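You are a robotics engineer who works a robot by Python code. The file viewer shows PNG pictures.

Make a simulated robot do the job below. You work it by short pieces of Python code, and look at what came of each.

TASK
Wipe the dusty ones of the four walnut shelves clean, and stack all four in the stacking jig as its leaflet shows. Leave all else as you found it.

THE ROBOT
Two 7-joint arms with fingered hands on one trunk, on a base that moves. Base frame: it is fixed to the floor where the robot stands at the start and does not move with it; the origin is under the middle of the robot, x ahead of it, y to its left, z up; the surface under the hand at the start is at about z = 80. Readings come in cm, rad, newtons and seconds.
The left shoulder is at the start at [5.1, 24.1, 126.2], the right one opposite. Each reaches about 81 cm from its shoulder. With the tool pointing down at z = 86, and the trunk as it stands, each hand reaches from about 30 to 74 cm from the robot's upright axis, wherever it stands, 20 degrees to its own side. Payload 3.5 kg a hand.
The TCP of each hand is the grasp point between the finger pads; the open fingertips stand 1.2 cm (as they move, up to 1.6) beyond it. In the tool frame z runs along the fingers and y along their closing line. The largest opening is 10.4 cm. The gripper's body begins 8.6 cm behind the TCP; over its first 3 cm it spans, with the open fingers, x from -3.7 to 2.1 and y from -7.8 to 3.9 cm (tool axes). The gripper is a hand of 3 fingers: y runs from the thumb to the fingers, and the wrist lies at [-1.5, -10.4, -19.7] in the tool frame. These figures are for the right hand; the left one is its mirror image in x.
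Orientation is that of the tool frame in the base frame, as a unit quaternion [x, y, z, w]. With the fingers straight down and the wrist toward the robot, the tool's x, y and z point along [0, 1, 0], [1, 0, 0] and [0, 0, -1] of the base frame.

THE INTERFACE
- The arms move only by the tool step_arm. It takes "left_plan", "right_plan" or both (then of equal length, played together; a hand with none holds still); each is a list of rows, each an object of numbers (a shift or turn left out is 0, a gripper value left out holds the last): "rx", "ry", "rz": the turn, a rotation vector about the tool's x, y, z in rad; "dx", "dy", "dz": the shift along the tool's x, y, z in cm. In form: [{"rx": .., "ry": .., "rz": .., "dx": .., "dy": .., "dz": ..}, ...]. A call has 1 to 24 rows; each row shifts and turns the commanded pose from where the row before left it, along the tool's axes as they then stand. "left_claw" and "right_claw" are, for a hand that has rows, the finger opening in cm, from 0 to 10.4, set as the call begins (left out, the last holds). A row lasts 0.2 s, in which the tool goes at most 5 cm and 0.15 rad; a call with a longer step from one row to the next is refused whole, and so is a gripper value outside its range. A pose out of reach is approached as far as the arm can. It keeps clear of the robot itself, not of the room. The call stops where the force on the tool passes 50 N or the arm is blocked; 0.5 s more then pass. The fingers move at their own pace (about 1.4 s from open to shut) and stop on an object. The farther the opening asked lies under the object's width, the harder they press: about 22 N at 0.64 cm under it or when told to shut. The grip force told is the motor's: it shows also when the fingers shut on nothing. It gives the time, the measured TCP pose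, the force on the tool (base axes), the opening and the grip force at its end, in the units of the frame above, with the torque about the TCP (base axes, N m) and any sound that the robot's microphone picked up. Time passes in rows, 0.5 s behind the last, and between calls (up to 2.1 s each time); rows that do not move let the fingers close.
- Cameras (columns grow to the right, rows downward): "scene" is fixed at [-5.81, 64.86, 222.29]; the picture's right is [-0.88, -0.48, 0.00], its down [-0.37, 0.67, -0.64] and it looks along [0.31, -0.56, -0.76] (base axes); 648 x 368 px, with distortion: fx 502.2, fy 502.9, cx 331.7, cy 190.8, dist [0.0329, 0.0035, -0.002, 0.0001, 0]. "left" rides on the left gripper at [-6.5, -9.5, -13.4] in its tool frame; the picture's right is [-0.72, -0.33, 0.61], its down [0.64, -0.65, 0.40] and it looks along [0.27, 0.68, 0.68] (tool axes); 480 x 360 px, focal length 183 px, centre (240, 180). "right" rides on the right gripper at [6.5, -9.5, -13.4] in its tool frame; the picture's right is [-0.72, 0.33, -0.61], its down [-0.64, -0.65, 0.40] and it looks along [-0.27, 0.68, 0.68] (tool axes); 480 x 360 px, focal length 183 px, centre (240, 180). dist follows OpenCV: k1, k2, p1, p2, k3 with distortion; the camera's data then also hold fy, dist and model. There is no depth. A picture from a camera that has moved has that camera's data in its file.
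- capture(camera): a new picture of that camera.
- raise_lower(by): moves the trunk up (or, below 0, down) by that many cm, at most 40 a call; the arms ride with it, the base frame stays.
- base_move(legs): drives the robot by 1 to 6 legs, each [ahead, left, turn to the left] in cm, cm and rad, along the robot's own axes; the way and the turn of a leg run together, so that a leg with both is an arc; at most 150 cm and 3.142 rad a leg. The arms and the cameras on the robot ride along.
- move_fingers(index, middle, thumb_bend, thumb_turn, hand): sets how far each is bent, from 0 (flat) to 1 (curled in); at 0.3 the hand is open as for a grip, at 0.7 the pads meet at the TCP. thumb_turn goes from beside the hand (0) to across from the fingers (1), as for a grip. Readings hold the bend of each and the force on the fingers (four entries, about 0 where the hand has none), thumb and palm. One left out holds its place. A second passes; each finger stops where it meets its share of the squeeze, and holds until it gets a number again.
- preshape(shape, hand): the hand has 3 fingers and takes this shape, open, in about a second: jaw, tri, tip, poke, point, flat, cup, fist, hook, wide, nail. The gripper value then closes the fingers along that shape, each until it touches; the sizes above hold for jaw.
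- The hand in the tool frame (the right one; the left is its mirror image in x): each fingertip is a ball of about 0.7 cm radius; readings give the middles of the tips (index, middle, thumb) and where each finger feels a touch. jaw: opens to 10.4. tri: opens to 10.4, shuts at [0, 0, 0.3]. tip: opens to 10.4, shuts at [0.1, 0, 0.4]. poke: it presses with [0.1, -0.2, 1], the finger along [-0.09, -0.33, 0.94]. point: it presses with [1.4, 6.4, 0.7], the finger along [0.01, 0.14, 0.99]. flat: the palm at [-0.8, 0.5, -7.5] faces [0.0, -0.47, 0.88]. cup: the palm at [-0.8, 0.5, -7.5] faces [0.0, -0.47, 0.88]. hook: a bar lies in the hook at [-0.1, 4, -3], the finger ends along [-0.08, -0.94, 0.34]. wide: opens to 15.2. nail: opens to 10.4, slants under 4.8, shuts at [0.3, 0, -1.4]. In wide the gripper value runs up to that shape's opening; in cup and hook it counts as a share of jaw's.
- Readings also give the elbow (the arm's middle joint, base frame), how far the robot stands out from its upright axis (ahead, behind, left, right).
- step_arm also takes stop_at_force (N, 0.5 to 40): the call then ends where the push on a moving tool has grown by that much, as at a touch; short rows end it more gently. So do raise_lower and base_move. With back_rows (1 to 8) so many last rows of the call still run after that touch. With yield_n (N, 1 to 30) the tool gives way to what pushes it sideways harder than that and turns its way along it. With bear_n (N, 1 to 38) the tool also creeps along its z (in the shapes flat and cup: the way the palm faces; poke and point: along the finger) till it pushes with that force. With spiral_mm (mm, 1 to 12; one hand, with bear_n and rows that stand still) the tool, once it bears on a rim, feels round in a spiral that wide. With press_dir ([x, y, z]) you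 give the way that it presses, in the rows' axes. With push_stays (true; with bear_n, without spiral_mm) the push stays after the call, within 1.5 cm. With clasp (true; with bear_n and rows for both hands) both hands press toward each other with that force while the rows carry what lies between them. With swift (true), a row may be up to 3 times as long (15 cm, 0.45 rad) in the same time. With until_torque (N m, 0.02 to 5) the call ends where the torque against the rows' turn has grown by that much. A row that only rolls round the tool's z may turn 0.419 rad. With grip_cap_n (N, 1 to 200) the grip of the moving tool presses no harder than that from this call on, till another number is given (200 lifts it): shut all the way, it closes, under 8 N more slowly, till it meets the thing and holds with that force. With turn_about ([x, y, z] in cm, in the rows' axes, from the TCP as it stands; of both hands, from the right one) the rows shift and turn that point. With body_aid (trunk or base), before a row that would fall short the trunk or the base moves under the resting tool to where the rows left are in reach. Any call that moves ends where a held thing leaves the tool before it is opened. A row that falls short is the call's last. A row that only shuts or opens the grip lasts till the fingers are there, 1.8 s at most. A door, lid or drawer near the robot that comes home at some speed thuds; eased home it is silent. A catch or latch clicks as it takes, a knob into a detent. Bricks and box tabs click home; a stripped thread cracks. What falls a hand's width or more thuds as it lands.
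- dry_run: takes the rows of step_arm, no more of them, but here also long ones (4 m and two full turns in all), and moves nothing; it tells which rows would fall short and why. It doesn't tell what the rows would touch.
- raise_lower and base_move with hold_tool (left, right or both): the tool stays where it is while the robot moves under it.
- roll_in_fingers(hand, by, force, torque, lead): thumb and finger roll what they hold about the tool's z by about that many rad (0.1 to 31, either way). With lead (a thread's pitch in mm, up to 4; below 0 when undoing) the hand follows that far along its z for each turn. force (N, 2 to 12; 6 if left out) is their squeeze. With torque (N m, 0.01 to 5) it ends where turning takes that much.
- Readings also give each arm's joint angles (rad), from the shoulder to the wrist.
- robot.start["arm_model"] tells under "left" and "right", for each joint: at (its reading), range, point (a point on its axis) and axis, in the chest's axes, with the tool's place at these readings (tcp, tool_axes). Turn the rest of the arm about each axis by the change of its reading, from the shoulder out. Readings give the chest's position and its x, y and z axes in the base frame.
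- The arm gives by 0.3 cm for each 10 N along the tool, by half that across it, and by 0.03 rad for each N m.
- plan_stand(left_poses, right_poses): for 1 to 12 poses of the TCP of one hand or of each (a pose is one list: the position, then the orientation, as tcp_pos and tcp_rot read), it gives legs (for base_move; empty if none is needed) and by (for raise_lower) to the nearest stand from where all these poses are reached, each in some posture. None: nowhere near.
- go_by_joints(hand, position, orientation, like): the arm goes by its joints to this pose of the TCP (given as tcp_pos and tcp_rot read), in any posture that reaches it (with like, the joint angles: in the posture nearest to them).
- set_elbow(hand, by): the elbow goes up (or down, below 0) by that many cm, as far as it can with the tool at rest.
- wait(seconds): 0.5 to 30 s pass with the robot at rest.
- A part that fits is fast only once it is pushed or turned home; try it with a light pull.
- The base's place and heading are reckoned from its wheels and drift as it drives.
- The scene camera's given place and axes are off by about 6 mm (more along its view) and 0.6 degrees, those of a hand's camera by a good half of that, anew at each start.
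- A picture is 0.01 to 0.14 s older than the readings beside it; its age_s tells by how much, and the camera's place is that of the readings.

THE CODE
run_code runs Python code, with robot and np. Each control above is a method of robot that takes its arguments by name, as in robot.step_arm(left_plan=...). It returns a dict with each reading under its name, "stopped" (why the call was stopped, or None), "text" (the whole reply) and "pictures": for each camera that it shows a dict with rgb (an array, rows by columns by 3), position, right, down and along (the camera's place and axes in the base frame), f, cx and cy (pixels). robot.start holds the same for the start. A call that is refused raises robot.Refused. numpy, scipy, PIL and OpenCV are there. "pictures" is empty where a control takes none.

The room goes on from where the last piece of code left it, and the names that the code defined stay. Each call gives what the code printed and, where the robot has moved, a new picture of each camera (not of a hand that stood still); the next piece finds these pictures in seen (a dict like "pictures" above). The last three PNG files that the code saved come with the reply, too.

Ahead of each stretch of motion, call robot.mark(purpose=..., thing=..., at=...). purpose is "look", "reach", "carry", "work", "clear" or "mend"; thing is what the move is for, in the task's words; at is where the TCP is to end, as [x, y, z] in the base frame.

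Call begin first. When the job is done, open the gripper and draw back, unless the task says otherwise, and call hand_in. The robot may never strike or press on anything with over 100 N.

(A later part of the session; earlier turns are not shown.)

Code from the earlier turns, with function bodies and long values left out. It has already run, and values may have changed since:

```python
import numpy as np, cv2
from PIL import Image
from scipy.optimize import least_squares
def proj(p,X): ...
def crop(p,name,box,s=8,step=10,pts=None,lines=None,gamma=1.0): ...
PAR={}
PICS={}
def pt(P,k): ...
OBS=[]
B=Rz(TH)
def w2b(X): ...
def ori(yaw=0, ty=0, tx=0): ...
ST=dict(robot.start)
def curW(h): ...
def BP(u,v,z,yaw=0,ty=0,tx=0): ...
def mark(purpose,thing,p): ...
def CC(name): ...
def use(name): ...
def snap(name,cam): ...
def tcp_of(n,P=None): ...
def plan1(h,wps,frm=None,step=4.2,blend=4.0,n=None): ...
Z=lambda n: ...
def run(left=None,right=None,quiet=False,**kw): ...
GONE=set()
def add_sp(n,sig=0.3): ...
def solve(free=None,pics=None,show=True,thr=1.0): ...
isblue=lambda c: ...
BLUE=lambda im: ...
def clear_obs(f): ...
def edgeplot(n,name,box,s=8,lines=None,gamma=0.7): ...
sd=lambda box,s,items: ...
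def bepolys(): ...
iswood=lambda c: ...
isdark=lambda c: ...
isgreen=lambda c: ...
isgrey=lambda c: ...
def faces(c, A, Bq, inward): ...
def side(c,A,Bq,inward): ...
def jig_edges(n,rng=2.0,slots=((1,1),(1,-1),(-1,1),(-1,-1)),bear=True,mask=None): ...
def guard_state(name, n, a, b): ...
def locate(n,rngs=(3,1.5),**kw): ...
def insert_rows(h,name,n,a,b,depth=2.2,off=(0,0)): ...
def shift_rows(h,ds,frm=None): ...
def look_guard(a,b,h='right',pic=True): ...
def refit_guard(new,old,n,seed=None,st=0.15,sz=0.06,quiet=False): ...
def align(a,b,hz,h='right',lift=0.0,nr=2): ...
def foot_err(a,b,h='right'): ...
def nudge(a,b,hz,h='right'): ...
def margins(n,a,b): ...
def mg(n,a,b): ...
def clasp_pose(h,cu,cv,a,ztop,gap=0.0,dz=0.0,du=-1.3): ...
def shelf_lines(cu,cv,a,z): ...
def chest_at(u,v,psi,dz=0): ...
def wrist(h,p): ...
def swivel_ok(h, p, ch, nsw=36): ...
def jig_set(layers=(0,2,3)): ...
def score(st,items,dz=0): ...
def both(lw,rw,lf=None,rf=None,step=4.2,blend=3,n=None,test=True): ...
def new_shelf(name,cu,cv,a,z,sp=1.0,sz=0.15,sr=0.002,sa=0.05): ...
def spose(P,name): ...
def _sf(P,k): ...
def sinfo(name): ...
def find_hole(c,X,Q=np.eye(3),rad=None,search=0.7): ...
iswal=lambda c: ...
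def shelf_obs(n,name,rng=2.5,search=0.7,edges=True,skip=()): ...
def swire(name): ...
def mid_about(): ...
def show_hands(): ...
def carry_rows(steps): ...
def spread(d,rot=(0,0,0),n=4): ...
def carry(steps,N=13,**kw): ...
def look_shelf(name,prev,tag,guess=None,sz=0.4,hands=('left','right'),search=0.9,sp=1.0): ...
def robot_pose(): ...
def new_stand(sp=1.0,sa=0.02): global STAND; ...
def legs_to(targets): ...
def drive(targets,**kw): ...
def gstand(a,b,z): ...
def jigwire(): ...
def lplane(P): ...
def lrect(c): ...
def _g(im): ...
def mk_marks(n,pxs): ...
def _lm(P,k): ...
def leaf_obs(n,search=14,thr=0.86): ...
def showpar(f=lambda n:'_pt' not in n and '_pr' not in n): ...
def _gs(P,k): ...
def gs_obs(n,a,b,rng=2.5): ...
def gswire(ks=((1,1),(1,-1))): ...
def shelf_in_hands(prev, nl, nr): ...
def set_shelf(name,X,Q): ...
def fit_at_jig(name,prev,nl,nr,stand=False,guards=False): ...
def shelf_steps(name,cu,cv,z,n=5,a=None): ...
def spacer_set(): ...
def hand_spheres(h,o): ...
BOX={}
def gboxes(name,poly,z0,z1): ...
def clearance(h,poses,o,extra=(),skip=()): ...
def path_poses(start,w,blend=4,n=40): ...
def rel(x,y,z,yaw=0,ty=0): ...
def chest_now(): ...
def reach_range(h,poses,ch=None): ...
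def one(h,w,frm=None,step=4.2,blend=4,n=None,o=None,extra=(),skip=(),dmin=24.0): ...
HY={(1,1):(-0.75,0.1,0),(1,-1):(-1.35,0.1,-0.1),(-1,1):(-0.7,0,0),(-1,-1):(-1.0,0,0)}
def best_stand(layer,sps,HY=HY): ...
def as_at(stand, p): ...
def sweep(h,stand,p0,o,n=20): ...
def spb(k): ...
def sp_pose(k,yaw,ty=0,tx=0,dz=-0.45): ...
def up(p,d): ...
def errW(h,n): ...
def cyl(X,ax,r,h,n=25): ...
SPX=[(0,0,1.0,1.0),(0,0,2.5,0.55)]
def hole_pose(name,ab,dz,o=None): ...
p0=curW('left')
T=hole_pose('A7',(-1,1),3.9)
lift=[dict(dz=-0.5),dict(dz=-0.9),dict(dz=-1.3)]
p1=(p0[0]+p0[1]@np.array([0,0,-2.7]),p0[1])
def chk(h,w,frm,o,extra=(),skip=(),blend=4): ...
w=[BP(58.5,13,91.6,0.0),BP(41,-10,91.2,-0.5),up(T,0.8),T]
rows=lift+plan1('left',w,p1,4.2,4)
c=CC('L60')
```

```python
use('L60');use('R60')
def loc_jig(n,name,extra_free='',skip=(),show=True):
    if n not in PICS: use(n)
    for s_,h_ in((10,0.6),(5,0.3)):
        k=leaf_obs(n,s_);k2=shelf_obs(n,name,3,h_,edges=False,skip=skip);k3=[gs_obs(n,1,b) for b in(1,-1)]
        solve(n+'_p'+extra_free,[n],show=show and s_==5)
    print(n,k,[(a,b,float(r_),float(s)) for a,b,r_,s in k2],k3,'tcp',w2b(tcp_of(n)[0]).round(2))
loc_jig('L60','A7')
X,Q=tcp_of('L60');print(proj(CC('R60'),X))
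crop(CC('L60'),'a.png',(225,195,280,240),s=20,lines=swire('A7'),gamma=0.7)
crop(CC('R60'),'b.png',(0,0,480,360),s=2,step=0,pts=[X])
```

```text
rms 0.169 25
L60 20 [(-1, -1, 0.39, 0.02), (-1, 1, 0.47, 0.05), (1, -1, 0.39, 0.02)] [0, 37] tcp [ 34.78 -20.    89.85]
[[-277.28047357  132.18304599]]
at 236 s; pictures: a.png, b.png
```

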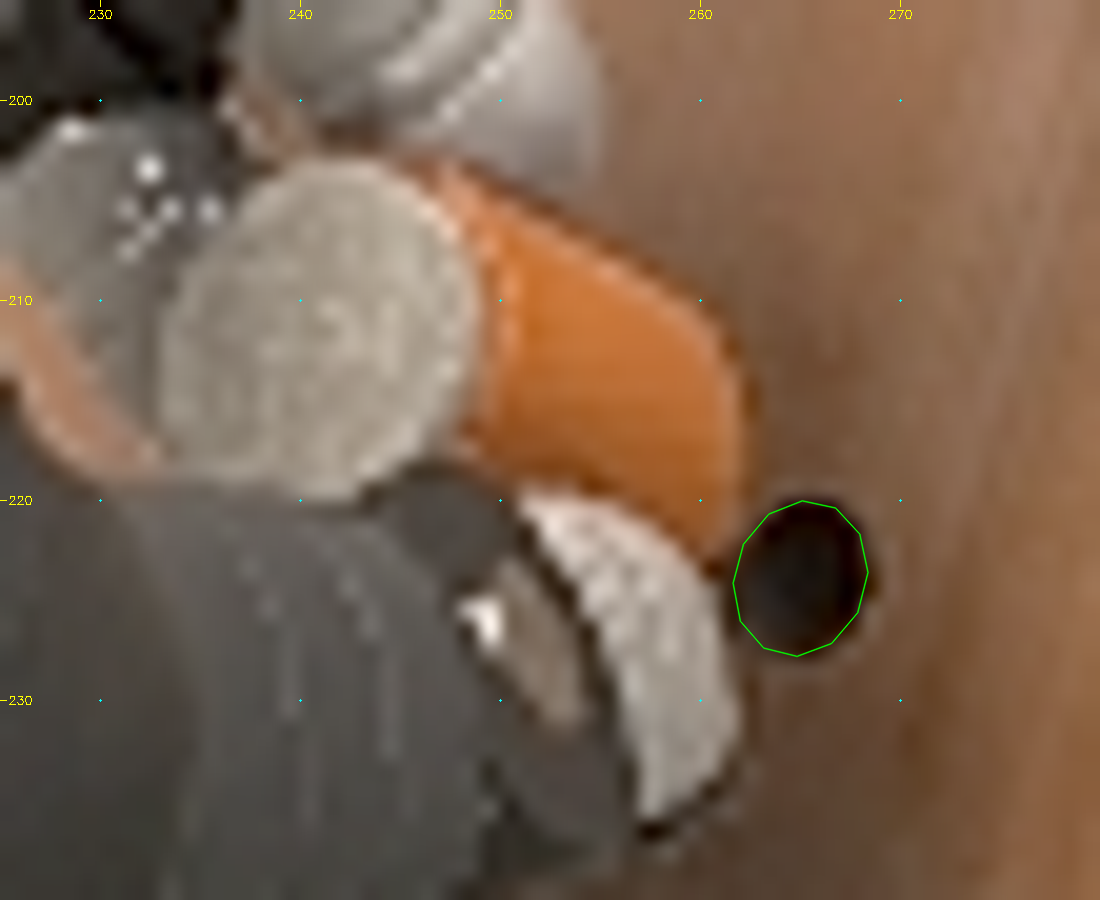

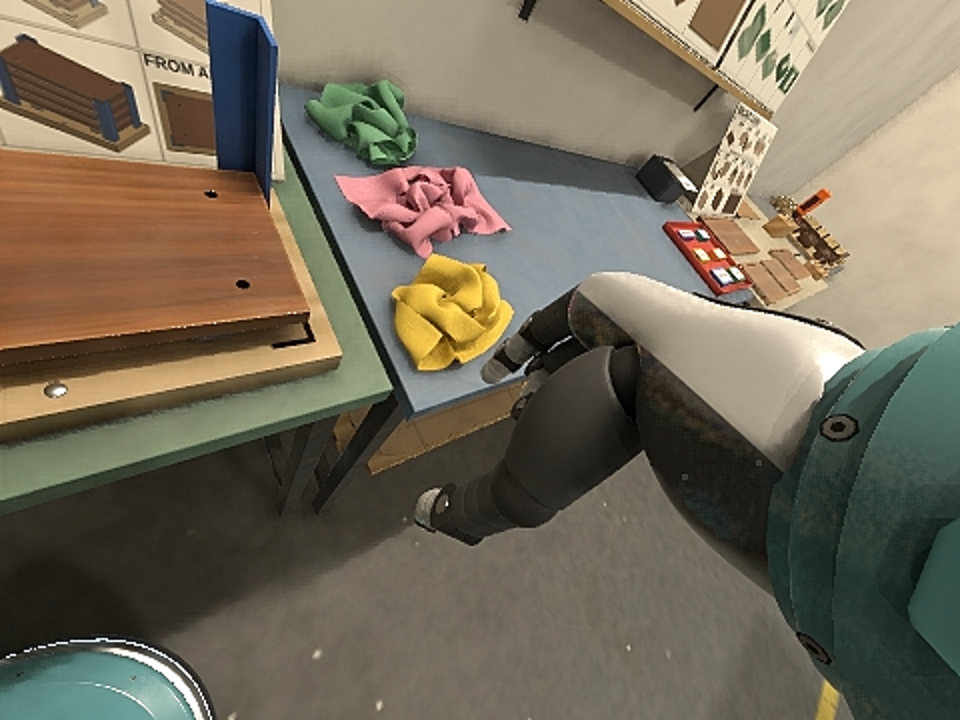

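```python
from scipy.ndimage import map_coordinates, gaussian_filter
SD_=dict(rt=0.89,tp=0.2,rb=0.98,h=2.22)
def toolcam(n):
    c=dict(CC(n));X,Q=tcp_of(n)
    c['position']=Q.T@(np.array(c['position'])-X)
    for k in('right','down','along'): c[k]=Q.T@np.array(c[k])
    return c
def sp_outline(c,x,D):
    top=np.array(x[:3]);ax=np.array([x[3],x[4],1.]);ax/=np.linalg.norm(ax)
    v=top-c['position'];f=v-(v@ax)*ax;f/=np.linalg.norm(f);s=np.cross(ax,f)   # f: away from the camera
    if proj(c,top+s)[0][1]>proj(c,top-s)[0][1]: s=-s                           # s: up in the picture
    ring=lambda r,h,ts:[(top+h*ax+r*(np.cos(t)*f+np.sin(t)*s),np.cos(t)*f+np.sin(t)*s) for t in np.radians(ts)]
    o={}
    o['far']=ring(D['rt'],0.0,np.arange(-80,81,8))
    o['near']=ring(D['rt'],D['tp'],np.arange(110,251,8))
    o['side']=[(top+h*ax+D['rb']*(s-0.09*f)/np.hypot(1,.09),s) for h in np.arange(0.4,2.11,0.12)]
    o['side2']=[(top+h*ax+D['rb']*(-s-0.09*f)/np.hypot(1,.09),-s) for h in np.arange(0.4,2.11,0.12)]
    o['bot']=ring(D['rb'],D['h'],np.arange(105,256,7))
    return o
def sp_edges(c,x,D,rng=2.0,parts=('far','near','side','bot')):
    im=np.asarray(c['rgb']).astype(float);F={'o':im[...,0]-0.45*im[...,1]-0.9*im[...,2],'w':im.sum(2)/3};E=[]
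    o=sp_outline(c,x,D);ts=np.arange(-rng-0.5,rng+0.51,0.1)
    for k in parts:
        P=proj(c,[p for p,_ in o[k]]);T_=np.gradient(P,axis=0);N=np.c_[-T_[:,1],T_[:,0]];N/=np.linalg.norm(N,axis=1)[:,None]
        Nn=proj(c,[p+0.05*d for p,d in o[k]])-P;N*=np.sign((N*Nn).sum(1))[:,None]
        for i,(q,nn) in enumerate(zip(P,N)):
            u=q+ts[:,None]*nn;sm=lambda f:map_coordinates(f,[u[:,1]-0.5,u[:,0]-0.5],order=3 if False else 1)
            if k=='far': g=-sm(F['w']);thr=22
            elif k=='near': g=sm(F['o']);thr=25
            else: g=-sm(F['o']);thr=18
            d=g[10:]-g[:-10];d=gaussian_filter(d,2.5);j=d.argmax()
            if d[j]<thr or j in(0,len(d)-1): continue
            if k in('side','side2','bot') and -g[j]<25: continue
            E.append((k,i,q+ts[j+5]*nn,nn))
    return E
def sp_fit(n,x0,D=None,sz=0.02,st=0.2,freeD=False,parts=('far','near','side','bot'),pic=None,sxy=0.4):
    c=toolcam(n);D=dict(D or SD_);x=np.array(x0,float);mu=x.copy();sg=np.array([sxy,sxy,sz,st,st]);ks=list(D) if freeD else []
    for rng in(2.5,1.5,1.0):
        E=sp_edges(c,x,D,rng,parts)
        def res(y):
            Dd=dict(D);Dd.update(zip(ks,y[5:]));o=sp_outline(c,y,Dd);q=proj(c,[o[k][i][0] for k,i,_,_ in E])
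            return np.r_[((q-np.array([e[2] for e in E]))*np.array([e[3] for e in E])).sum(1)/0.3,(y[:5]-mu)/sg,[(y[5+j]-SD_[k])/0.1 for j,k in enumerate(ks)]]
        f=least_squares(res,np.r_[x,[D[k] for k in ks]],loss='cauchy',f_scale=1.0);x=f.x[:5];D.update(zip(ks,f.x[5:]))
    print(n,'top',x[:3].round(3),'tilt',x[3:].round(3),{k:sum(e[0]==k for e in E) for k in parts},'rms',round(0.3*np.sqrt(np.median(f.fun[:len(E)]**2)),2),{k:round(v,3) for k,v in D.items()} if freeD else '')
    if pic:
        box=(225,195,280,240);s=14;im=crop(c,None,box,s=s,step=0,lines=[[p for p,_ in v] for k,v in sp_outline(c,x,D).items() if k in parts],gamma=0.8)
        for e in E: cv2.circle(im,(int((e[2][0]-box[0])*s),int((e[2][1]-box[1])*s)),2,(0,0,255),-1)
        Image.fromarray(im).save(pic)
    return x,D
x58,D=sp_fit('L58',[0.09,0.19,-0.35,0.005,-0.001],st=0.002,freeD=True,parts=('far','near','side','side2','bot'),pic='a.png')
use('L59');add_sp('L59');solve('L59_',['L59'])
X,Q=tcp_of('L59');t59=Q.T@(pt(PAR,('sp',0,5))-X);print(t59)
x59,_=sp_fit('L59',[*t59,0,0],D,pic='b.png')
x60,_=sp_fit('L60',x59,D,pic='c.png')
```

```text
L58 top [ 0.091  0.21  -0.35 ] tilt [ 0.005 -0.001] {'far': 21, 'near': 18, 'side': 11, 'side2': 10, 'bot': 21} rms 0.11 {'rt': np.float64(0.902), 'tp': np.float64(0.038), 'rb': np.float64(0.949), 'h': np.float64(2.241)}
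L59 [(0, 1, np.float64(1.18)), (0, 2, np.float64(1.14)), (0, 3, np.float64(1.12)), (1, 2, np.float64(1.16))]
rms 0.315 4
[ 0.03286747  0.13338393 -0.49406714]
L59 top [ 0.015  0.131 -0.495] tilt [ 0.042 -0.047] {'far': 20, 'near': 15, 'side': 10, 'bot': 12} rms 0.19 
L60 top [-0.028  0.179 -0.493] tilt [0.041 0.037] {'far': 14, 'near': 10, 'side': 12, 'bot': 10} rms 0.1
at 236 s; pictures: a.png, b.png, c.png
```

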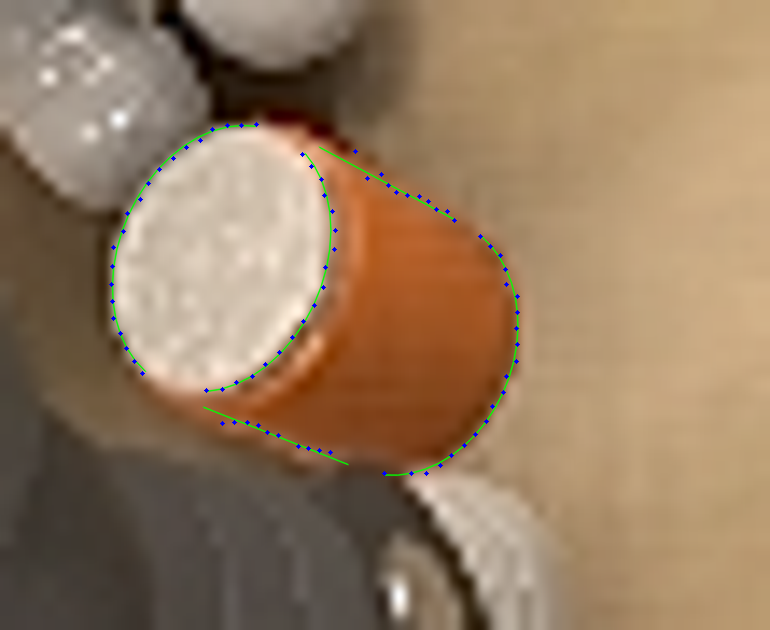

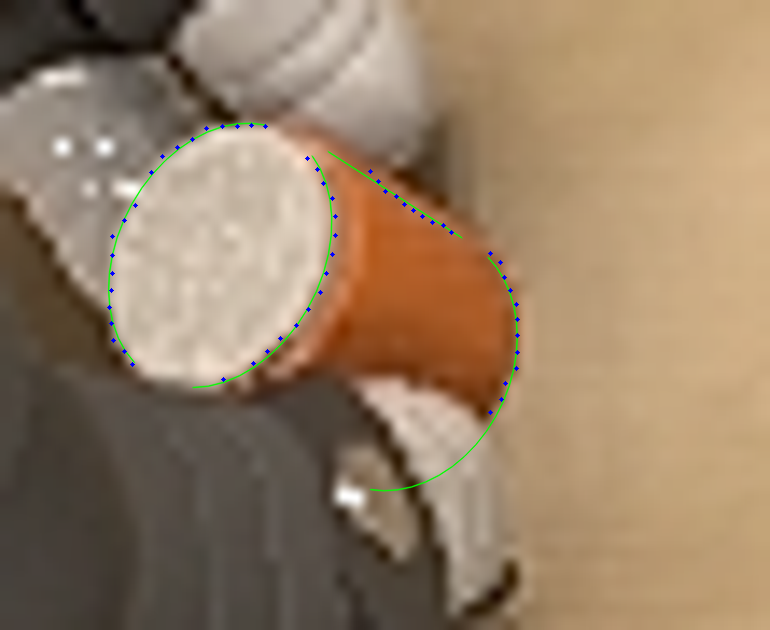

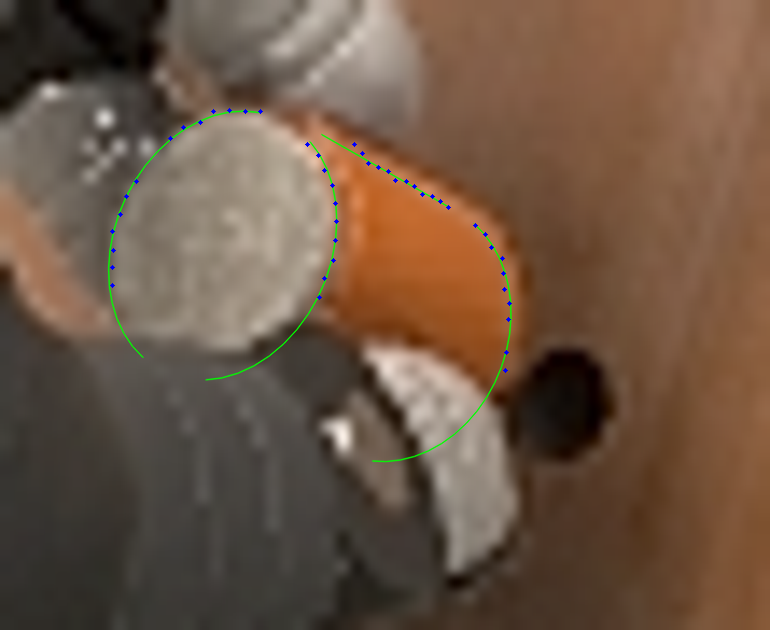

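```python
def sp_edges(c,x,D,rng=2.0,parts=('far','near','side','bot')):
    im=np.asarray(c['rgb']).astype(float);Y=im@[0.299,0.587,0.114];O=im[...,0]-0.45*im[...,1]-0.9*im[...,2];E=[]
    o=sp_outline(c,x,D);ts=np.arange(-rng-0.5,rng+0.51,0.1)
    for k in parts:
        P=proj(c,[p for p,_ in o[k]]);T_=np.gradient(P,axis=0);N=np.c_[-T_[:,1],T_[:,0]];N/=np.linalg.norm(N,axis=1)[:,None]
        Nn=proj(c,[p+0.05*d for p,d in o[k]])-P;N*=np.sign((N*Nn).sum(1))[:,None]
        for i,(q,nn) in enumerate(zip(P,N)):
            sm=lambda f,u,od=3:map_coordinates(f,[u[:,1]-0.5,u[:,0]-0.5],order=od,prefilter=False if od==1 else True)
            u=q+ts[:,None]*nn;x0,y0=215,185;g=map_coordinates(Y[y0:y0+70,x0:x0+80],[u[:,1]-0.5-y0,u[:,0]-0.5-x0],order=3)
            d=g[10:]-g[:-10]
            d=-d if k in('far','near') else np.abs(d)
            j=d.argmax()
            if d[j]<(20 if k in('far','near') else 14) or j in(0,len(d)-1): continue
            e=q+ts[j+5]*nn;oi,oo=sm(O,np.array([e-1.8*nn,e+1.8*nn]),1)
            if k in('side','side2','bot') and (oi<35 or oi-oo<12): continue
            if k in('far','near') and oi>15: continue
            if k=='near' and oo<25: continue
            E.append((k,i,e,nn))
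    return E
SD_=dict(rt=0.9,tp=0.08,rb=1.0,h=2.22)
x58,D=sp_fit('L58',[0.09,0.19,-0.35,0.005,-0.001],st=0.002,freeD=True,parts=('far','near','side','side2','bot'),pic='a.png')
x59,_=sp_fit('L59',[*t59,0,0],D,pic='b.png')
x60,_=sp_fit('L60',[0,0.18,-0.49,0,0],D,pic='c.png')
```

```text
L58 top [ 0.107  0.195 -0.35 ] tilt [ 0.005 -0.001] {'far': 21, 'near': 18, 'side': 8, 'side2': 15, 'bot': 21} rms 0.1 {'rt': np.float64(0.9), 'tp': np.float64(0.006), 'rb': np.float64(1.0), 'h': np.float64(2.167)}
L59 top [ 0.025  0.125 -0.496] tilt [ 0.03  -0.029] {'far': 20, 'near': 13, 'side': 12, 'bot': 11} rms 0.12 
L60 top [-0.035  0.184 -0.493] tilt [0.012 0.013] {'far': 16, 'near': 10, 'side': 15, 'bot': 11} rms 0.09
at 236 s; pictures: a.png, b.png, c.png
```

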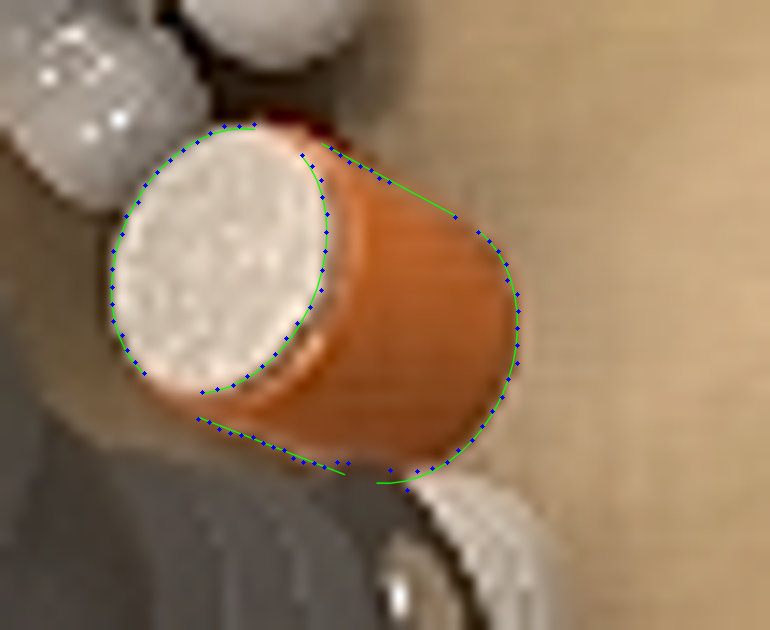

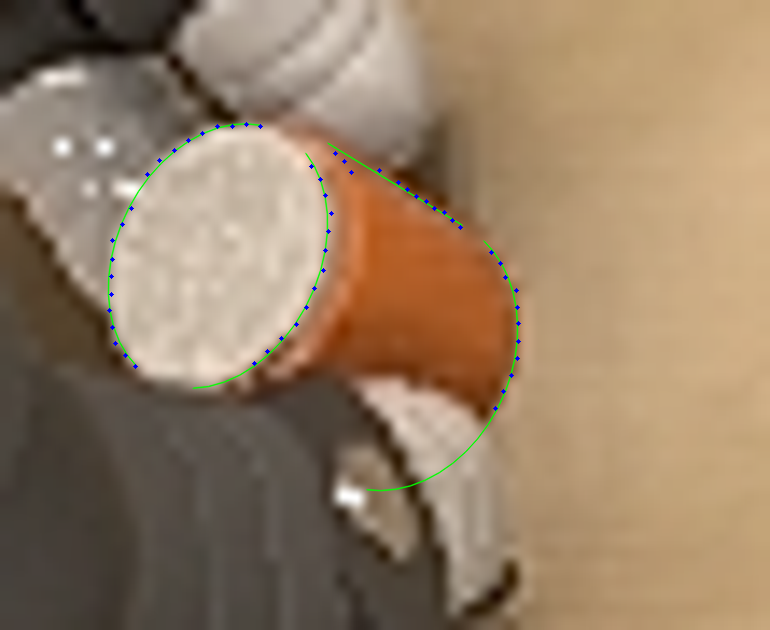

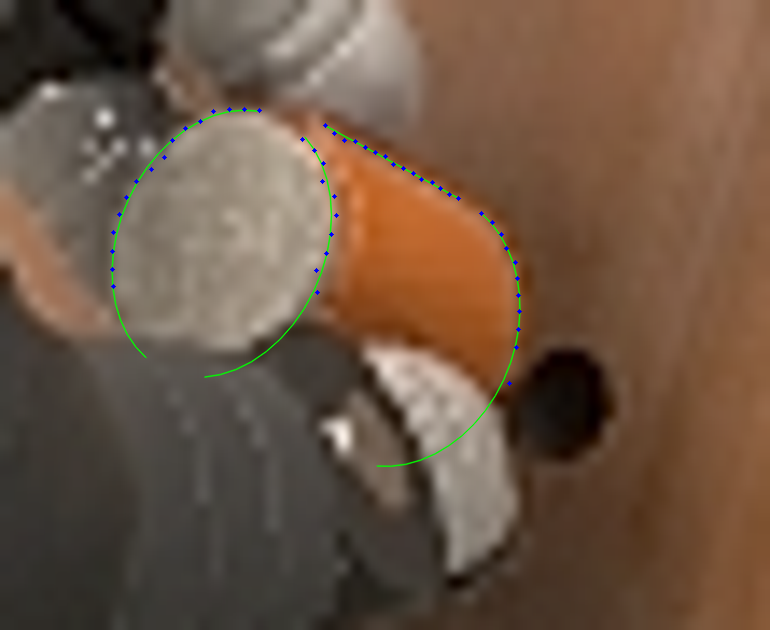

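```python
SD_=dict(rt=0.9,tp=0.01,rb=1.0,h=2.17)
PIN=0.9
def sp_state(n,x,name,ab):
    X,Q=tcp_of(n);ax=np.array([x[3],x[4],1.]);ax/=np.linalg.norm(ax)
    bot=X+Q@(np.array(x[:3])+2.2*ax);tip=X+Q@(np.array(x[:3])+(2.2+PIN)*ax);H=pt(PAR,('sf',name,'h')+ab)
    # the hole as this picture sees it
    o=[o for o in OBS if o[0]==n and o[1]==('sf',name,'h')+ab]
    if o:
        c=CC(n);f=least_squares(lambda d:proj(c,H+np.r_[d,0])[0]-o[0][2],[0,0]);print('  seen hole offset',(B.T@np.r_[f.x,0]).round(3))
    d=H-tip;print('  hole-tip (uvz)',(B.T@d).round(3),'hole-bottom',(B.T@(H-bot)).round(3),'axis',(B.T@(Q@ax)).round(3))
    return B.T@d,B.T@(H-bot),Q@ax
d,db,ax=sp_state('L60',x60,'A7',(-1,1))
mark('carry','spacer',hole_pose('A7',(-1,1),1.7))
r=run(left=shift_rows('left',[(d[0],d[1],-0.5),(0,0,-0.25)]))
snap('L61','left');loc_jig('L61','A7')
x61,_=sp_fit('L61',x60,pic='a.png');d,db,ax=sp_state('L61',x61,'A7',(-1,1))
```

```text
seen hole offset [0.038 0.028 0.   ]
  hole-tip (uvz) [-0.117  0.041 -1.14 ] hole-bottom [-0.104  0.039 -2.04 ] axis [ 0.015 -0.002 -1.   ]
left uvz [ 34.78 -20.02  89.32] yaw -0.709 F [ 0.8 -0.4 -0.1] T [0.01, 0.02, 0.01] open 1.06 gf 5.8 elbow [ 42.  12. 107.] q [ 0.86  0.59 -1.44  2.23  0.21 -1.61  1.42]
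  > left joints allow a turn about the tool's z of: [4.538, -0.524]
rms 0.18 28
L61 23 [(-1, -1, 0.4, 0.02), (-1, 1, 0.33, 0.08), (1, -1, 0.4, 0.06)] [0, 38] tcp [ 34.78 -19.93  89.23]
L61 top [-0.033  0.187 -0.497] tilt [0.01 0.01] {'far': 16, 'near': 10, 'side': 15, 'bot': 12} rms 0.08 
  seen hole offset [-0.088  0.028  0.   ]
  hole-tip (uvz) [-0.095 -0.023 -0.517] hole-bottom [-0.089 -0.026 -1.417] axis [ 0.007 -0.002 -1.   ]
at 237 s; pictures: scene, left, a.png
```

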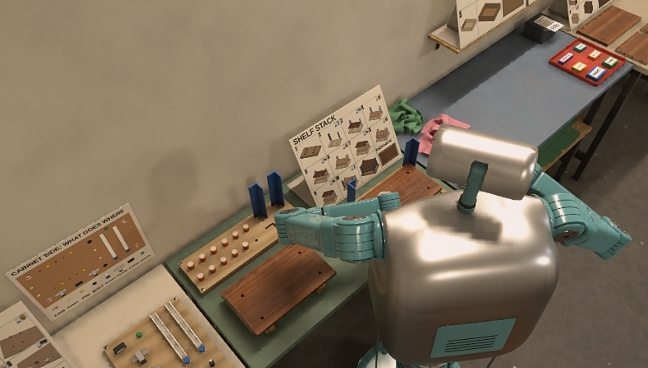

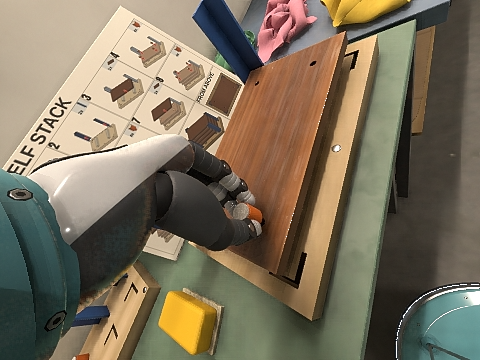

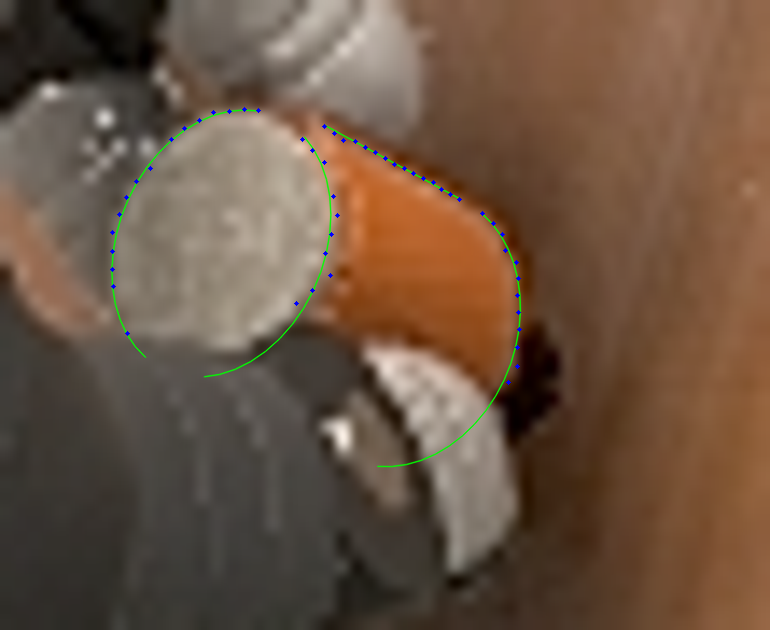

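```python
loc_jig('L61','A7',skip=((-1,1),))
d,db,ax=sp_state('L61',x61,'A7',(-1,1))
showpar(lambda n:n.startswith('L61_') or n.startswith('L60_'))
crop(CC('L61'),'a.png',(180,20,400,330),s=4,step=0,lines=swire('A7')+jigwire())
crop(CC('L61'),'b.png',(245,205,280,235),s=24,step=0,lines=swire('A7'),gamma=0.6)
```

```text
rms 0.124 27
L61 23 [(-1, -1, 0.4, 0.02), (1, -1, 0.4, 0.06)] [0, 38] tcp [ 34.76 -19.91  89.22]
  hole-tip (uvz) [-0.072 -0.047 -0.505] hole-bottom [-0.066 -0.05  -1.405] axis [ 0.007 -0.003 -1.   ]
L60_pt0=0.124±0.047; L60_pr0=0.002±0.001; L60_pt1=-0.008±0.039; L60_pr1=0.001±0.001; L60_pt2=0.015±0.036; L60_pr2=0.005±0.001; L61_pt0=-0.001±0.053; L61_pr0=0.002±0.001; L61_pt1=0.053±0.046; L61_pr1=-0.000±0.001; L61_pt2=0.018±0.035; L61_pr2=0.001±0.001
at 237 s; pictures: a.png, b.png
```

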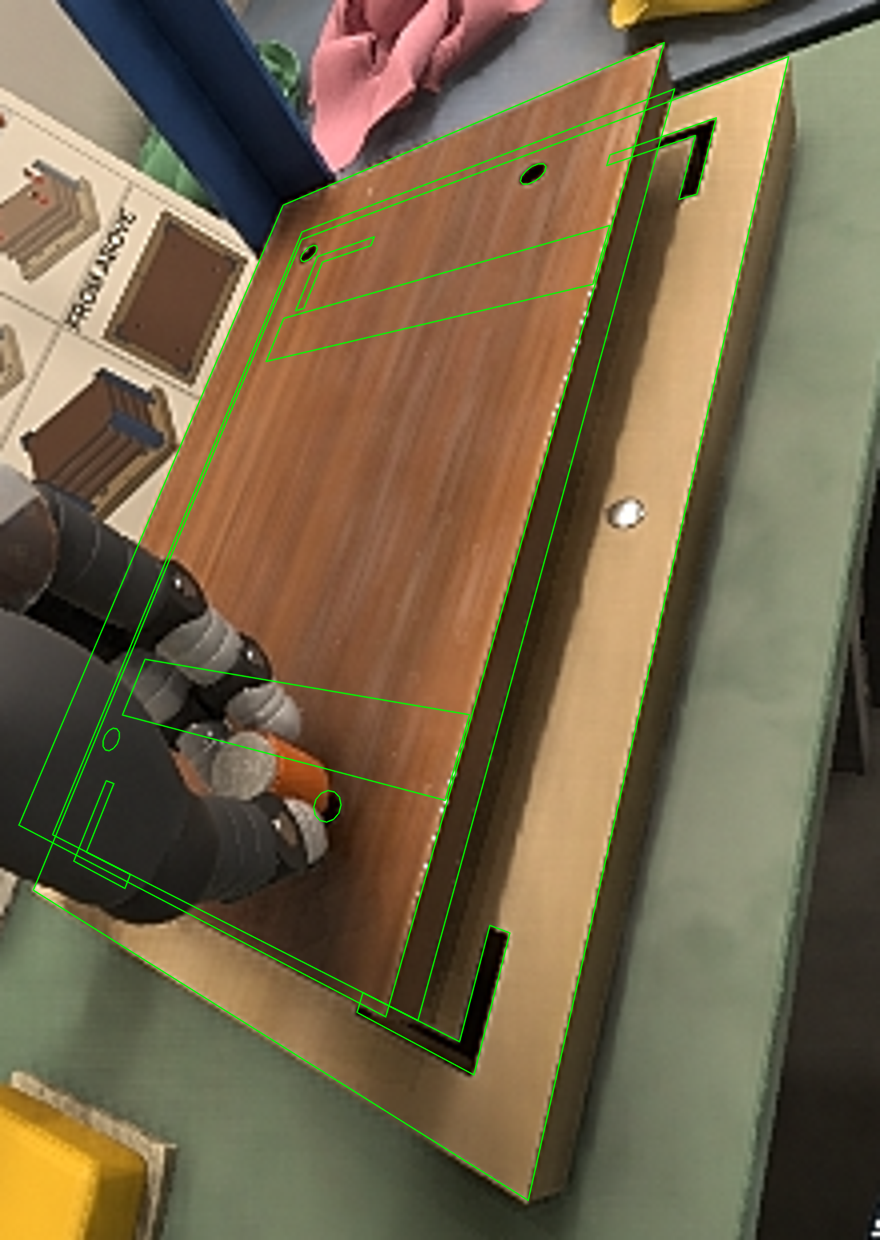

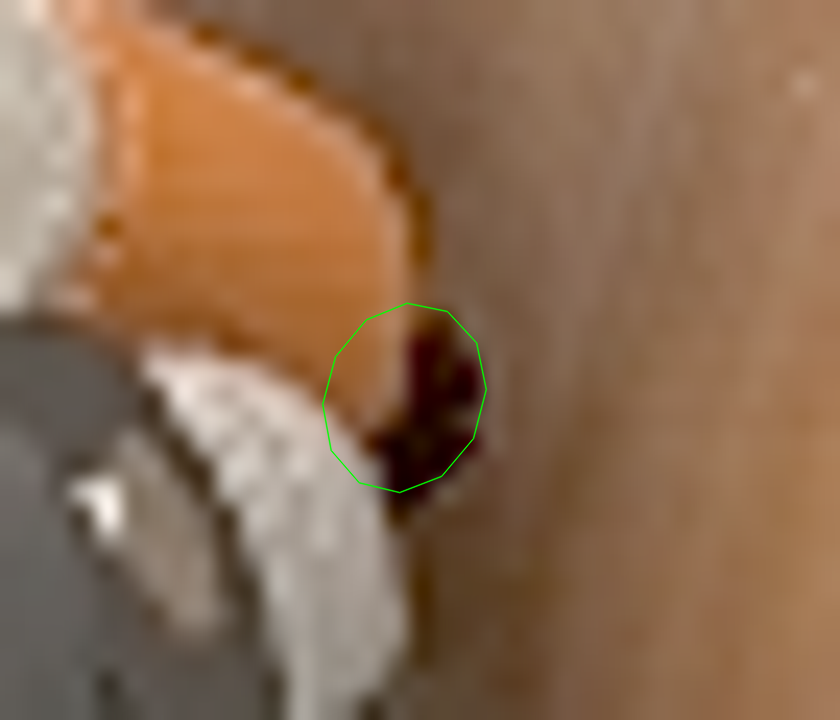

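```python
z0=curW('left')[0][2]
r=run(left=shift_rows('left',[(-0.06,0.02,-0.15)]+[(0,0,-0.2)]*8),stop_at_force=3)
print(z0-curW('left')[0][2],r['stopped'],ST['left_finger forces']);print(r['text'][:600])
snap('L62','left');loc_jig('L62','A7',skip=((-1,1),))
x62,_=sp_fit('L62',x61,pic='a.png');d,db,ax=sp_state('L62',x62,'A7',(-1,1))
```

```text
STOPPED: stopped in row 9 (left hand): the force on the tool changed by as much as was asked; the commanded pose now lies on the row's line, as far along as the tool got
left uvz [ 34.57 -19.9   87.82] yaw -0.709 F [-0.2  0.3  1.6] T [0.0, -0.04, -0.01] open 1.17 gf 7.5 elbow [ 41.  12. 107.] q [ 0.84  0.58 -1.46  2.2   0.18 -1.58  1.42]
  > left joints allow a turn about the tool's z of: [4.538, -0.524]
  > stopped in row 9 (left hand): the force on the tool changed by as much as was asked; the commanded pose now lies on the row's line, as far along as the tool got
1.5 stopped in row 9 (left hand): the force on the tool changed by as much as was asked; the commanded pose now lies on the row's line, as far along as the tool got [2.4, 4.6, 0.1, 0.0, 7.6, 0.1]
clock: 239.3
left_tcp_pos: [26.7, -30.17, 87.82]
left_tcp_rot: [0.964, 0.264, -0.003, -0.001]
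left_ft_force: [-0.1, 0.4, 1.6]
left_wrist_torque: [0.0, -0.04, -0.01]
left_opening: 1.17
left_finger_force: 7.5
left_shape: tri
left_bend: [0.66, 0.67, 0.66, 1.0]
left_finger forces: [2.4, 4.6, 0.1, 0.0, 7.6, 0.1]
left_fingertips: [[-0.91, 1.28, 0.31], [0.86, 1.09, 0.45], [-0.14, -1.49, 0.26]]
left_touch: [[-0.7, 0.83, 0.49], [0.61, 0.73, 0.41], [0.0, -0.95, 0.29]]
left_joint angles: [0.836, 0.585, -1.456, 2.203, 0.176, -1.576, 1.419]
left_elbow: [43.47, -1.86, 106.8]
right_tcp_pos: [-0.01, -50.09, 9
rms 0.144 26
L62 22 [(-1, -1, 0.39, 0.03), (1, -1, 0.39, 0.03)] [0, 40] tcp [ 34.68 -19.94  87.84]
L62 top [-0.023  0.222 -0.493] tilt [0.024 0.01 ] {'far': 18, 'near': 9, 'side': 14, 'bot': 7} rms 0.09 
  hole-tip (uvz) [-0.053 -0.035  0.879] hole-bottom [-0.038 -0.028 -0.021] axis [ 0.016  0.008 -1.   ]
at 239 s; pictures: scene, left, a.png
```

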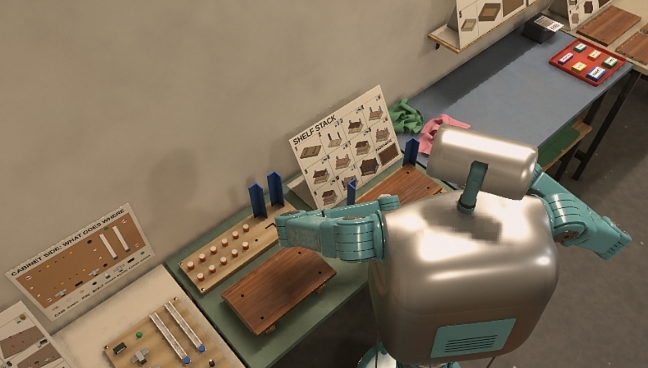

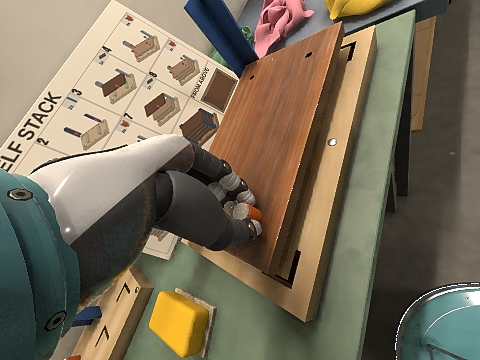

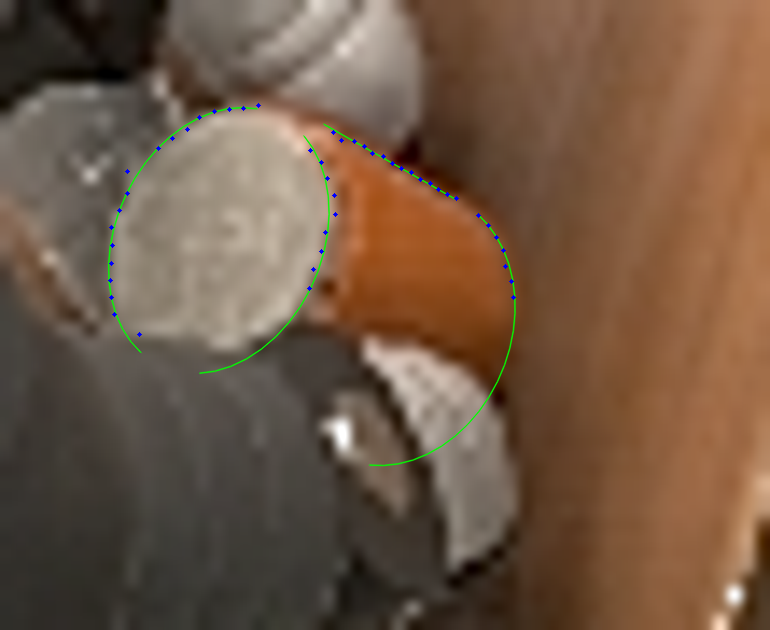

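```python
mark('work','spacer',curW('left'))
r=run(left=Z(3),bear_n=7)
print([l for l in r['text'].split('\n') if 'sound' in l or 'click' in l or 'heard' in l])
snap('L63','left');loc_jig('L63','A7',skip=((-1,1),))
x63,_=sp_fit('L63',x62,pic='a.png');d,db,ax=sp_state('L63',x63,'A7',(-1,1))
print(ST['left_fingertips'],ST['left_finger forces'])
```

```text
left uvz [ 34.7  -20.05  87.73] yaw -0.707 F [0.5 1.4 6.7] T [-0.01, 0.03, 0.02] open 1.17 gf 8.4 elbow [ 42.  12. 107.] q [ 0.83  0.58 -1.46  2.2   0.17 -1.57  1.42]
  > left joints allow a turn about the tool's z of: [4.538, -0.524]
[]
rms 0.131 26
L63 22 [(-1, -1, 0.39, 0.03), (1, -1, 0.39, 0.03)] [0, 39] tcp [ 34.68 -19.99  87.74]
L63 top [ 0.039  0.256 -0.495] tilt [0.016 0.025] {'far': 19, 'near': 11, 'side': 13, 'bot': 8} rms 0.12 
  hole-tip (uvz) [-0.147  0.046  0.972] hole-bottom [-0.124  0.037  0.072] axis [ 0.025 -0.01  -1.   ]
[[-0.91, 1.28, 0.31], [0.86, 1.09, 0.24], [-0.14, -1.49, 0.26]] [2.5, 5.3, 0.0, 0.0, 9.2, 0.1]
at 240 s; pictures: scene, a.png
```

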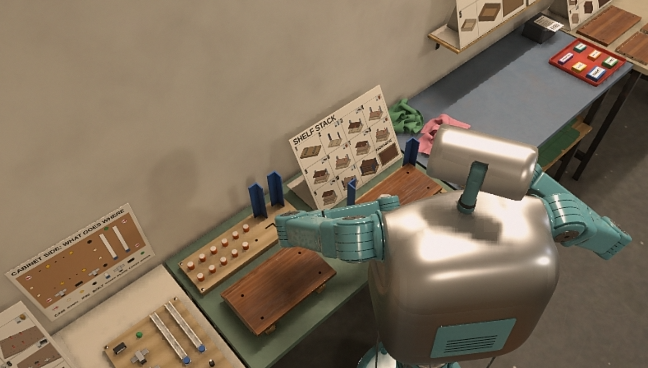

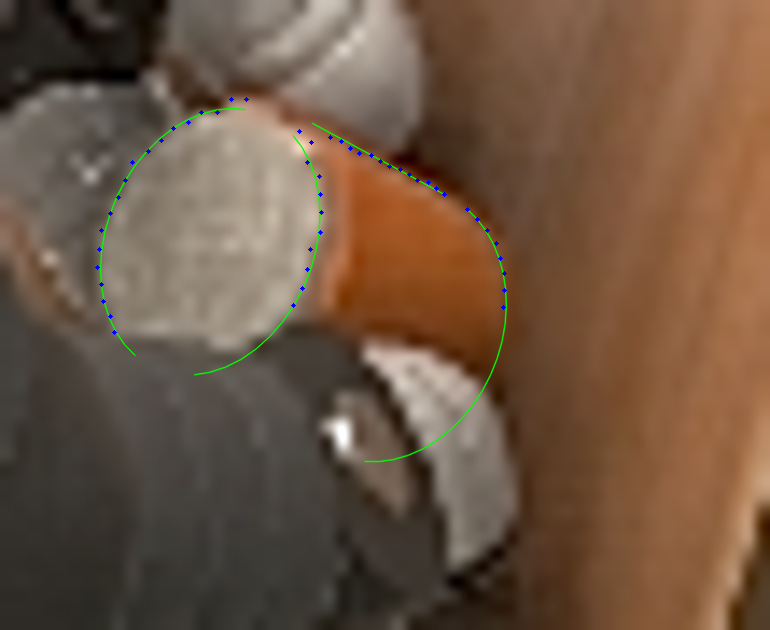

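```python
NUM=[63]
def lsnap(h='left'):
    NUM[0]+=1;n=h[0].upper()+str(NUM[0]);snap(n,h);use(n);return n
PLACED={}
def sp_boxes():
    for k in list(BOX):
        if k.startswith('spc'): del BOX[k]
    for a in(0,1):
        for b in range(6):
            if (a,b) not in GONE: p=spb((a,b));BOX[f'spc{a}{b}']=(p-[1,1,2.3],p+[1,1,0])
    for k,p in PLACED.items(): BOX[f'spcP{k}']=(p-[1,1,0],p+[1,1,2.2])
def to_spacer(k,ab,via,yaw=0.05,execute=True,release=True,upd_=2.9):
    sp_boxes();o=HY[ab];P=sp_pose(k,yaw,o[1],o[2]);p0=curW('left')
    pre=(Z(2)+shift_rows('left',[(0,0,0.5),(0,0,1.0),(0,0,upd_-1.5)])) if release else [];p1=up(p0,upd_) if release else p0
    w=via+[up(P,4.2),up(P,2.2)]
    chk('left',w,p1,3.6,blend=3)
    print('down',clearance('left',[up(P,z) for z in(2,1.5,1,0.5,0)],3.6,skip=(f'spc{k[0]}{k[1]}',)))
    rows=pre+plan1('left',w,p1,4.2,3)+shift_rows('left',[(0,0,-1.0),(0,0,-0.8),(0,0,-0.4)],frm=P)
    print(len(rows),'rows',robot.dry_run(left_plan=rows[:24])['text'].split('\n')[0])
    if not execute: return
    mark('reach','spacer',P);r=run(left=rows,left_claw=3.6)
    return see_spacer(k)
def see_spacer(k):
    n=lsnap();add_sp(n);solve(n+'_p',[n],show=False)
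    X,Q=tcp_of(n);t=Q.T@(pt(PAR,('sp',)+k)-X);a=Q.T@np.array([0,0,-1.])
    x,_=sp_fit(n,[*t,a[0]/a[2],a[1]/a[2]],st=0.01,pic='a.png',parts=('far','near','side','side2','bot'))
    print('model',t.round(3));return x
PLACED[(0,-1,1)]=w2b(pt(PAR,('sf','A7','h',-1,1)))
to_spacer((1,5),(1,1),[BP(41,-10,91.6,-0.5),BP(57,11,91,0.0)],execute=False)
```

```text
reach (np.float64(25.5), np.float64(42.4)) clear (np.float64(1.21), 'spc15', 38, 0)
down (np.float64(0.51), 'board', 4, 0)
22 rows every row is in reach
at 240 s; pictures: scene
```

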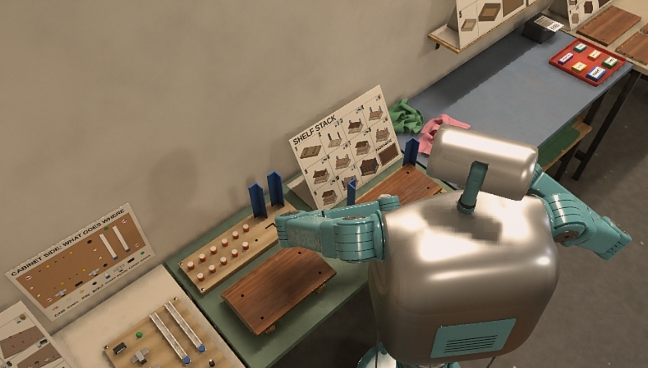

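```python
x=to_spacer((1,5),(1,1),[BP(41,-10,91.6,-0.5),BP(57,11,91,0.0)])
```

```text
reach (np.float64(25.5), np.float64(42.4)) clear (np.float64(1.21), 'spc15', 38, 0)
down (np.float64(0.51), 'board', 4, 0)
22 rows every row is in reach
left uvz [65.83 14.56 83.96] yaw 0.053 F [ 1.   0.4 -0.6] T [-0.01, -0.03, -0.01] open 3.64 gf 0.0 elbow [ 40.  31. 119.] q [ 0.72  1.34 -1.24  1.66  0.5  -0.9   1.48]
  > left joints allow a turn about the tool's z of: [0.524, -2.094]
L64 [(0, 2, np.float64(1.17)), (0, 3, np.float64(1.23)), (0, 4, np.float64(1.15)), (1, 0, np.float64(1.02)), (1, 1, np.float64(1.25)), (1, 2, np.float64(1.17)), (1, 3, np.float64(1.15)), (1, 5, np.float64(1.12))]
L64 top [-0.027  0.331 -0.59 ] tilt [-0.098 -0.004] {'far': 21, 'near': 18, 'side': 8, 'side2': 12, 'bot': 22} rms 0.1 
model [-0.092  0.248 -0.666]
at 247 s; pictures: scene, left, a.png
```

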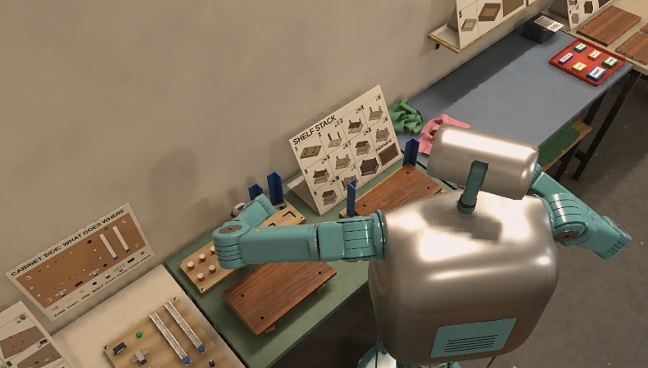

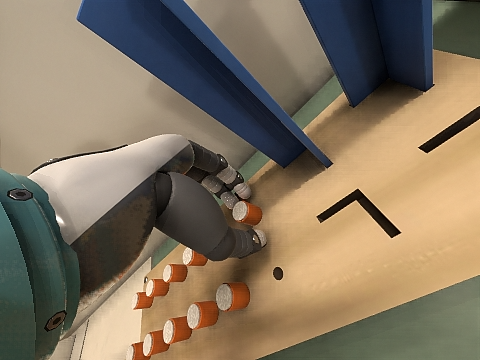

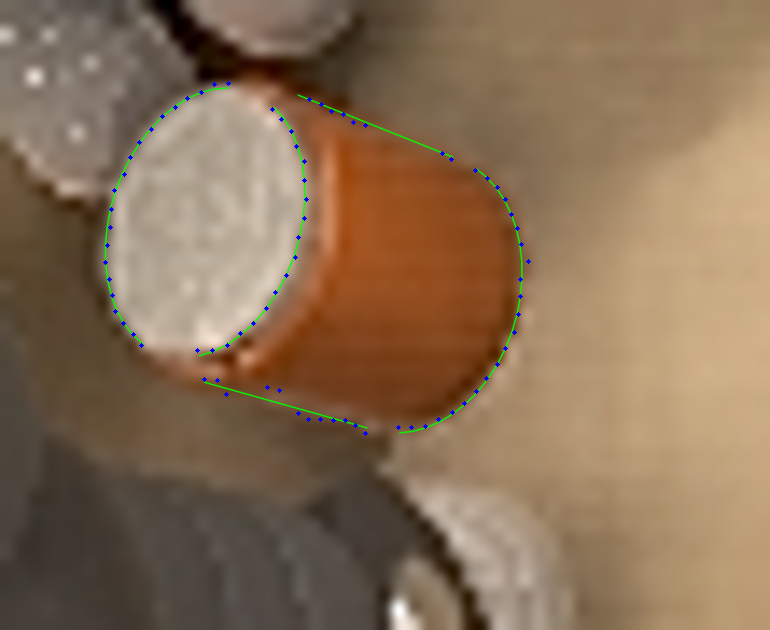

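```python
def sp_fit(n,x0,D=None,st=0.2,parts=('far','near','side','bot'),pic=None,**kw):
    c=toolcam(n);D=dict(D or SD_);x=np.array(x0,float);mu=x.copy();idx=[0,1,3,4] if st>0.02 else [0,1]
    for rng in(2.5,1.5,1.0):
        E=sp_edges(c,x,D,rng,parts)
        def res(y):
            xx=x.copy();xx[idx]=y;o=sp_outline(c,xx,D);q=proj(c,[o[k][i][0] for k,i,_,_ in E])
            return np.r_[((q-np.array([e[2] for e in E]))*np.array([e[3] for e in E])).sum(1)/0.3,(xx-mu)/np.array([0.5,0.5,1,0.2,0.2])]
        f=least_squares(res,x[idx],loss='cauchy',f_scale=1.0);x[idx]=f.x
    print(n,'top',x[:3].round(3),'tilt',x[3:].round(3),{k:sum(e[0]==k for e in E) for k in parts},'rms',round(0.3*np.sqrt(np.median(f.fun[:len(E)]**2)),2))
    if pic:
        box=(225,195,280,240);s=12;im=crop(c,None,box,s=s,step=0,lines=[[p for p,_ in v] for k,v in sp_outline(c,x,D).items() if k in parts],gamma=0.8)
        for e in E: cv2.circle(im,(int((e[2][0]-box[0])*s),int((e[2][1]-box[1])*s)),2,(0,0,255),-1)
        Image.fromarray(im).save(pic)
    return x,D
def close_on(k,x):
    at=np.array(x[:2])+np.array(x[3:])*(0.35-x[2]);d=np.r_[at-[-0.03,0.17],x[2]+0.5];print('shift',d.round(2))
    r=run(left=[dict(dx=float(d[0]),dy=float(d[1]),dz=float(d[2]))]+Z(3),left_claw=0,grip_cap_n=8)
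    n=lsnap();GONE.add(k);add_sp(n);solve(n+'_p',[n],show=False)
    X,Q=tcp_of(n);t=Q.T@(pt(PAR,('sp',)+k)-X);a=Q.T@np.array([0,0,-1.]);print('model',t.round(3),'expected z',round(x[2]-d[2],3),ST['left_fingertips'],ST['left_finger forces'])
    z=(t[2]+x[2]-d[2])/2
    return sp_fit(n,[t[0],t[1],z,a[0]/a[2],a[1]/a[2]],pic='a.png')[0]
x,_=sp_fit('L64',[-0.07,0.27,-0.65,-0.098,-0.004],st=0.01,parts=('far','near','side','side2','bot'))
xs=close_on((1,5),x)
```

```text
L64 top [-0.051  0.287 -0.65 ] tilt [-0.098 -0.004] {'far': 21, 'near': 18, 'side': 8, 'side2': 10, 'bot': 22} rms 0.1
shift [-0.12  0.11 -0.15]
left uvz [65.96 14.38 84.08] yaw 0.053 F [-0.1  0.4  0.7] T [0.02, 0.02, 0.03] open 1.37 gf 4.6 elbow [ 40.  31. 119.] q [ 0.72  1.34 -1.23  1.66  0.5  -0.91  1.47]
  > left joints allow a turn about the tool's z of: [0.524, -2.094]
L65 [(0, 2, np.float64(1.16)), (0, 3, np.float64(1.17)), (0, 4, np.float64(1.19)), (1, 0, np.float64(1.06)), (1, 1, np.float64(1.22)), (1, 2, np.float64(1.18)), (1, 3, np.float64(1.13))]
model [ 0.065  0.091 -0.53 ] expected z -0.5 [[-0.83, 1.25, 0.39], [0.88, 1.18, 0.44], [0.01, -1.82, 0.3]] [0.8, 0.4, 0.0, 0.0, 0.9, 0.0]
L65 top [ 0.092  0.094 -0.515] tilt [-0.102 -0.012] {'far': 19, 'near': 12, 'side': 10, 'bot': 12} rms 0.1
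at 248 s; pictures: scene, left, a.png
```

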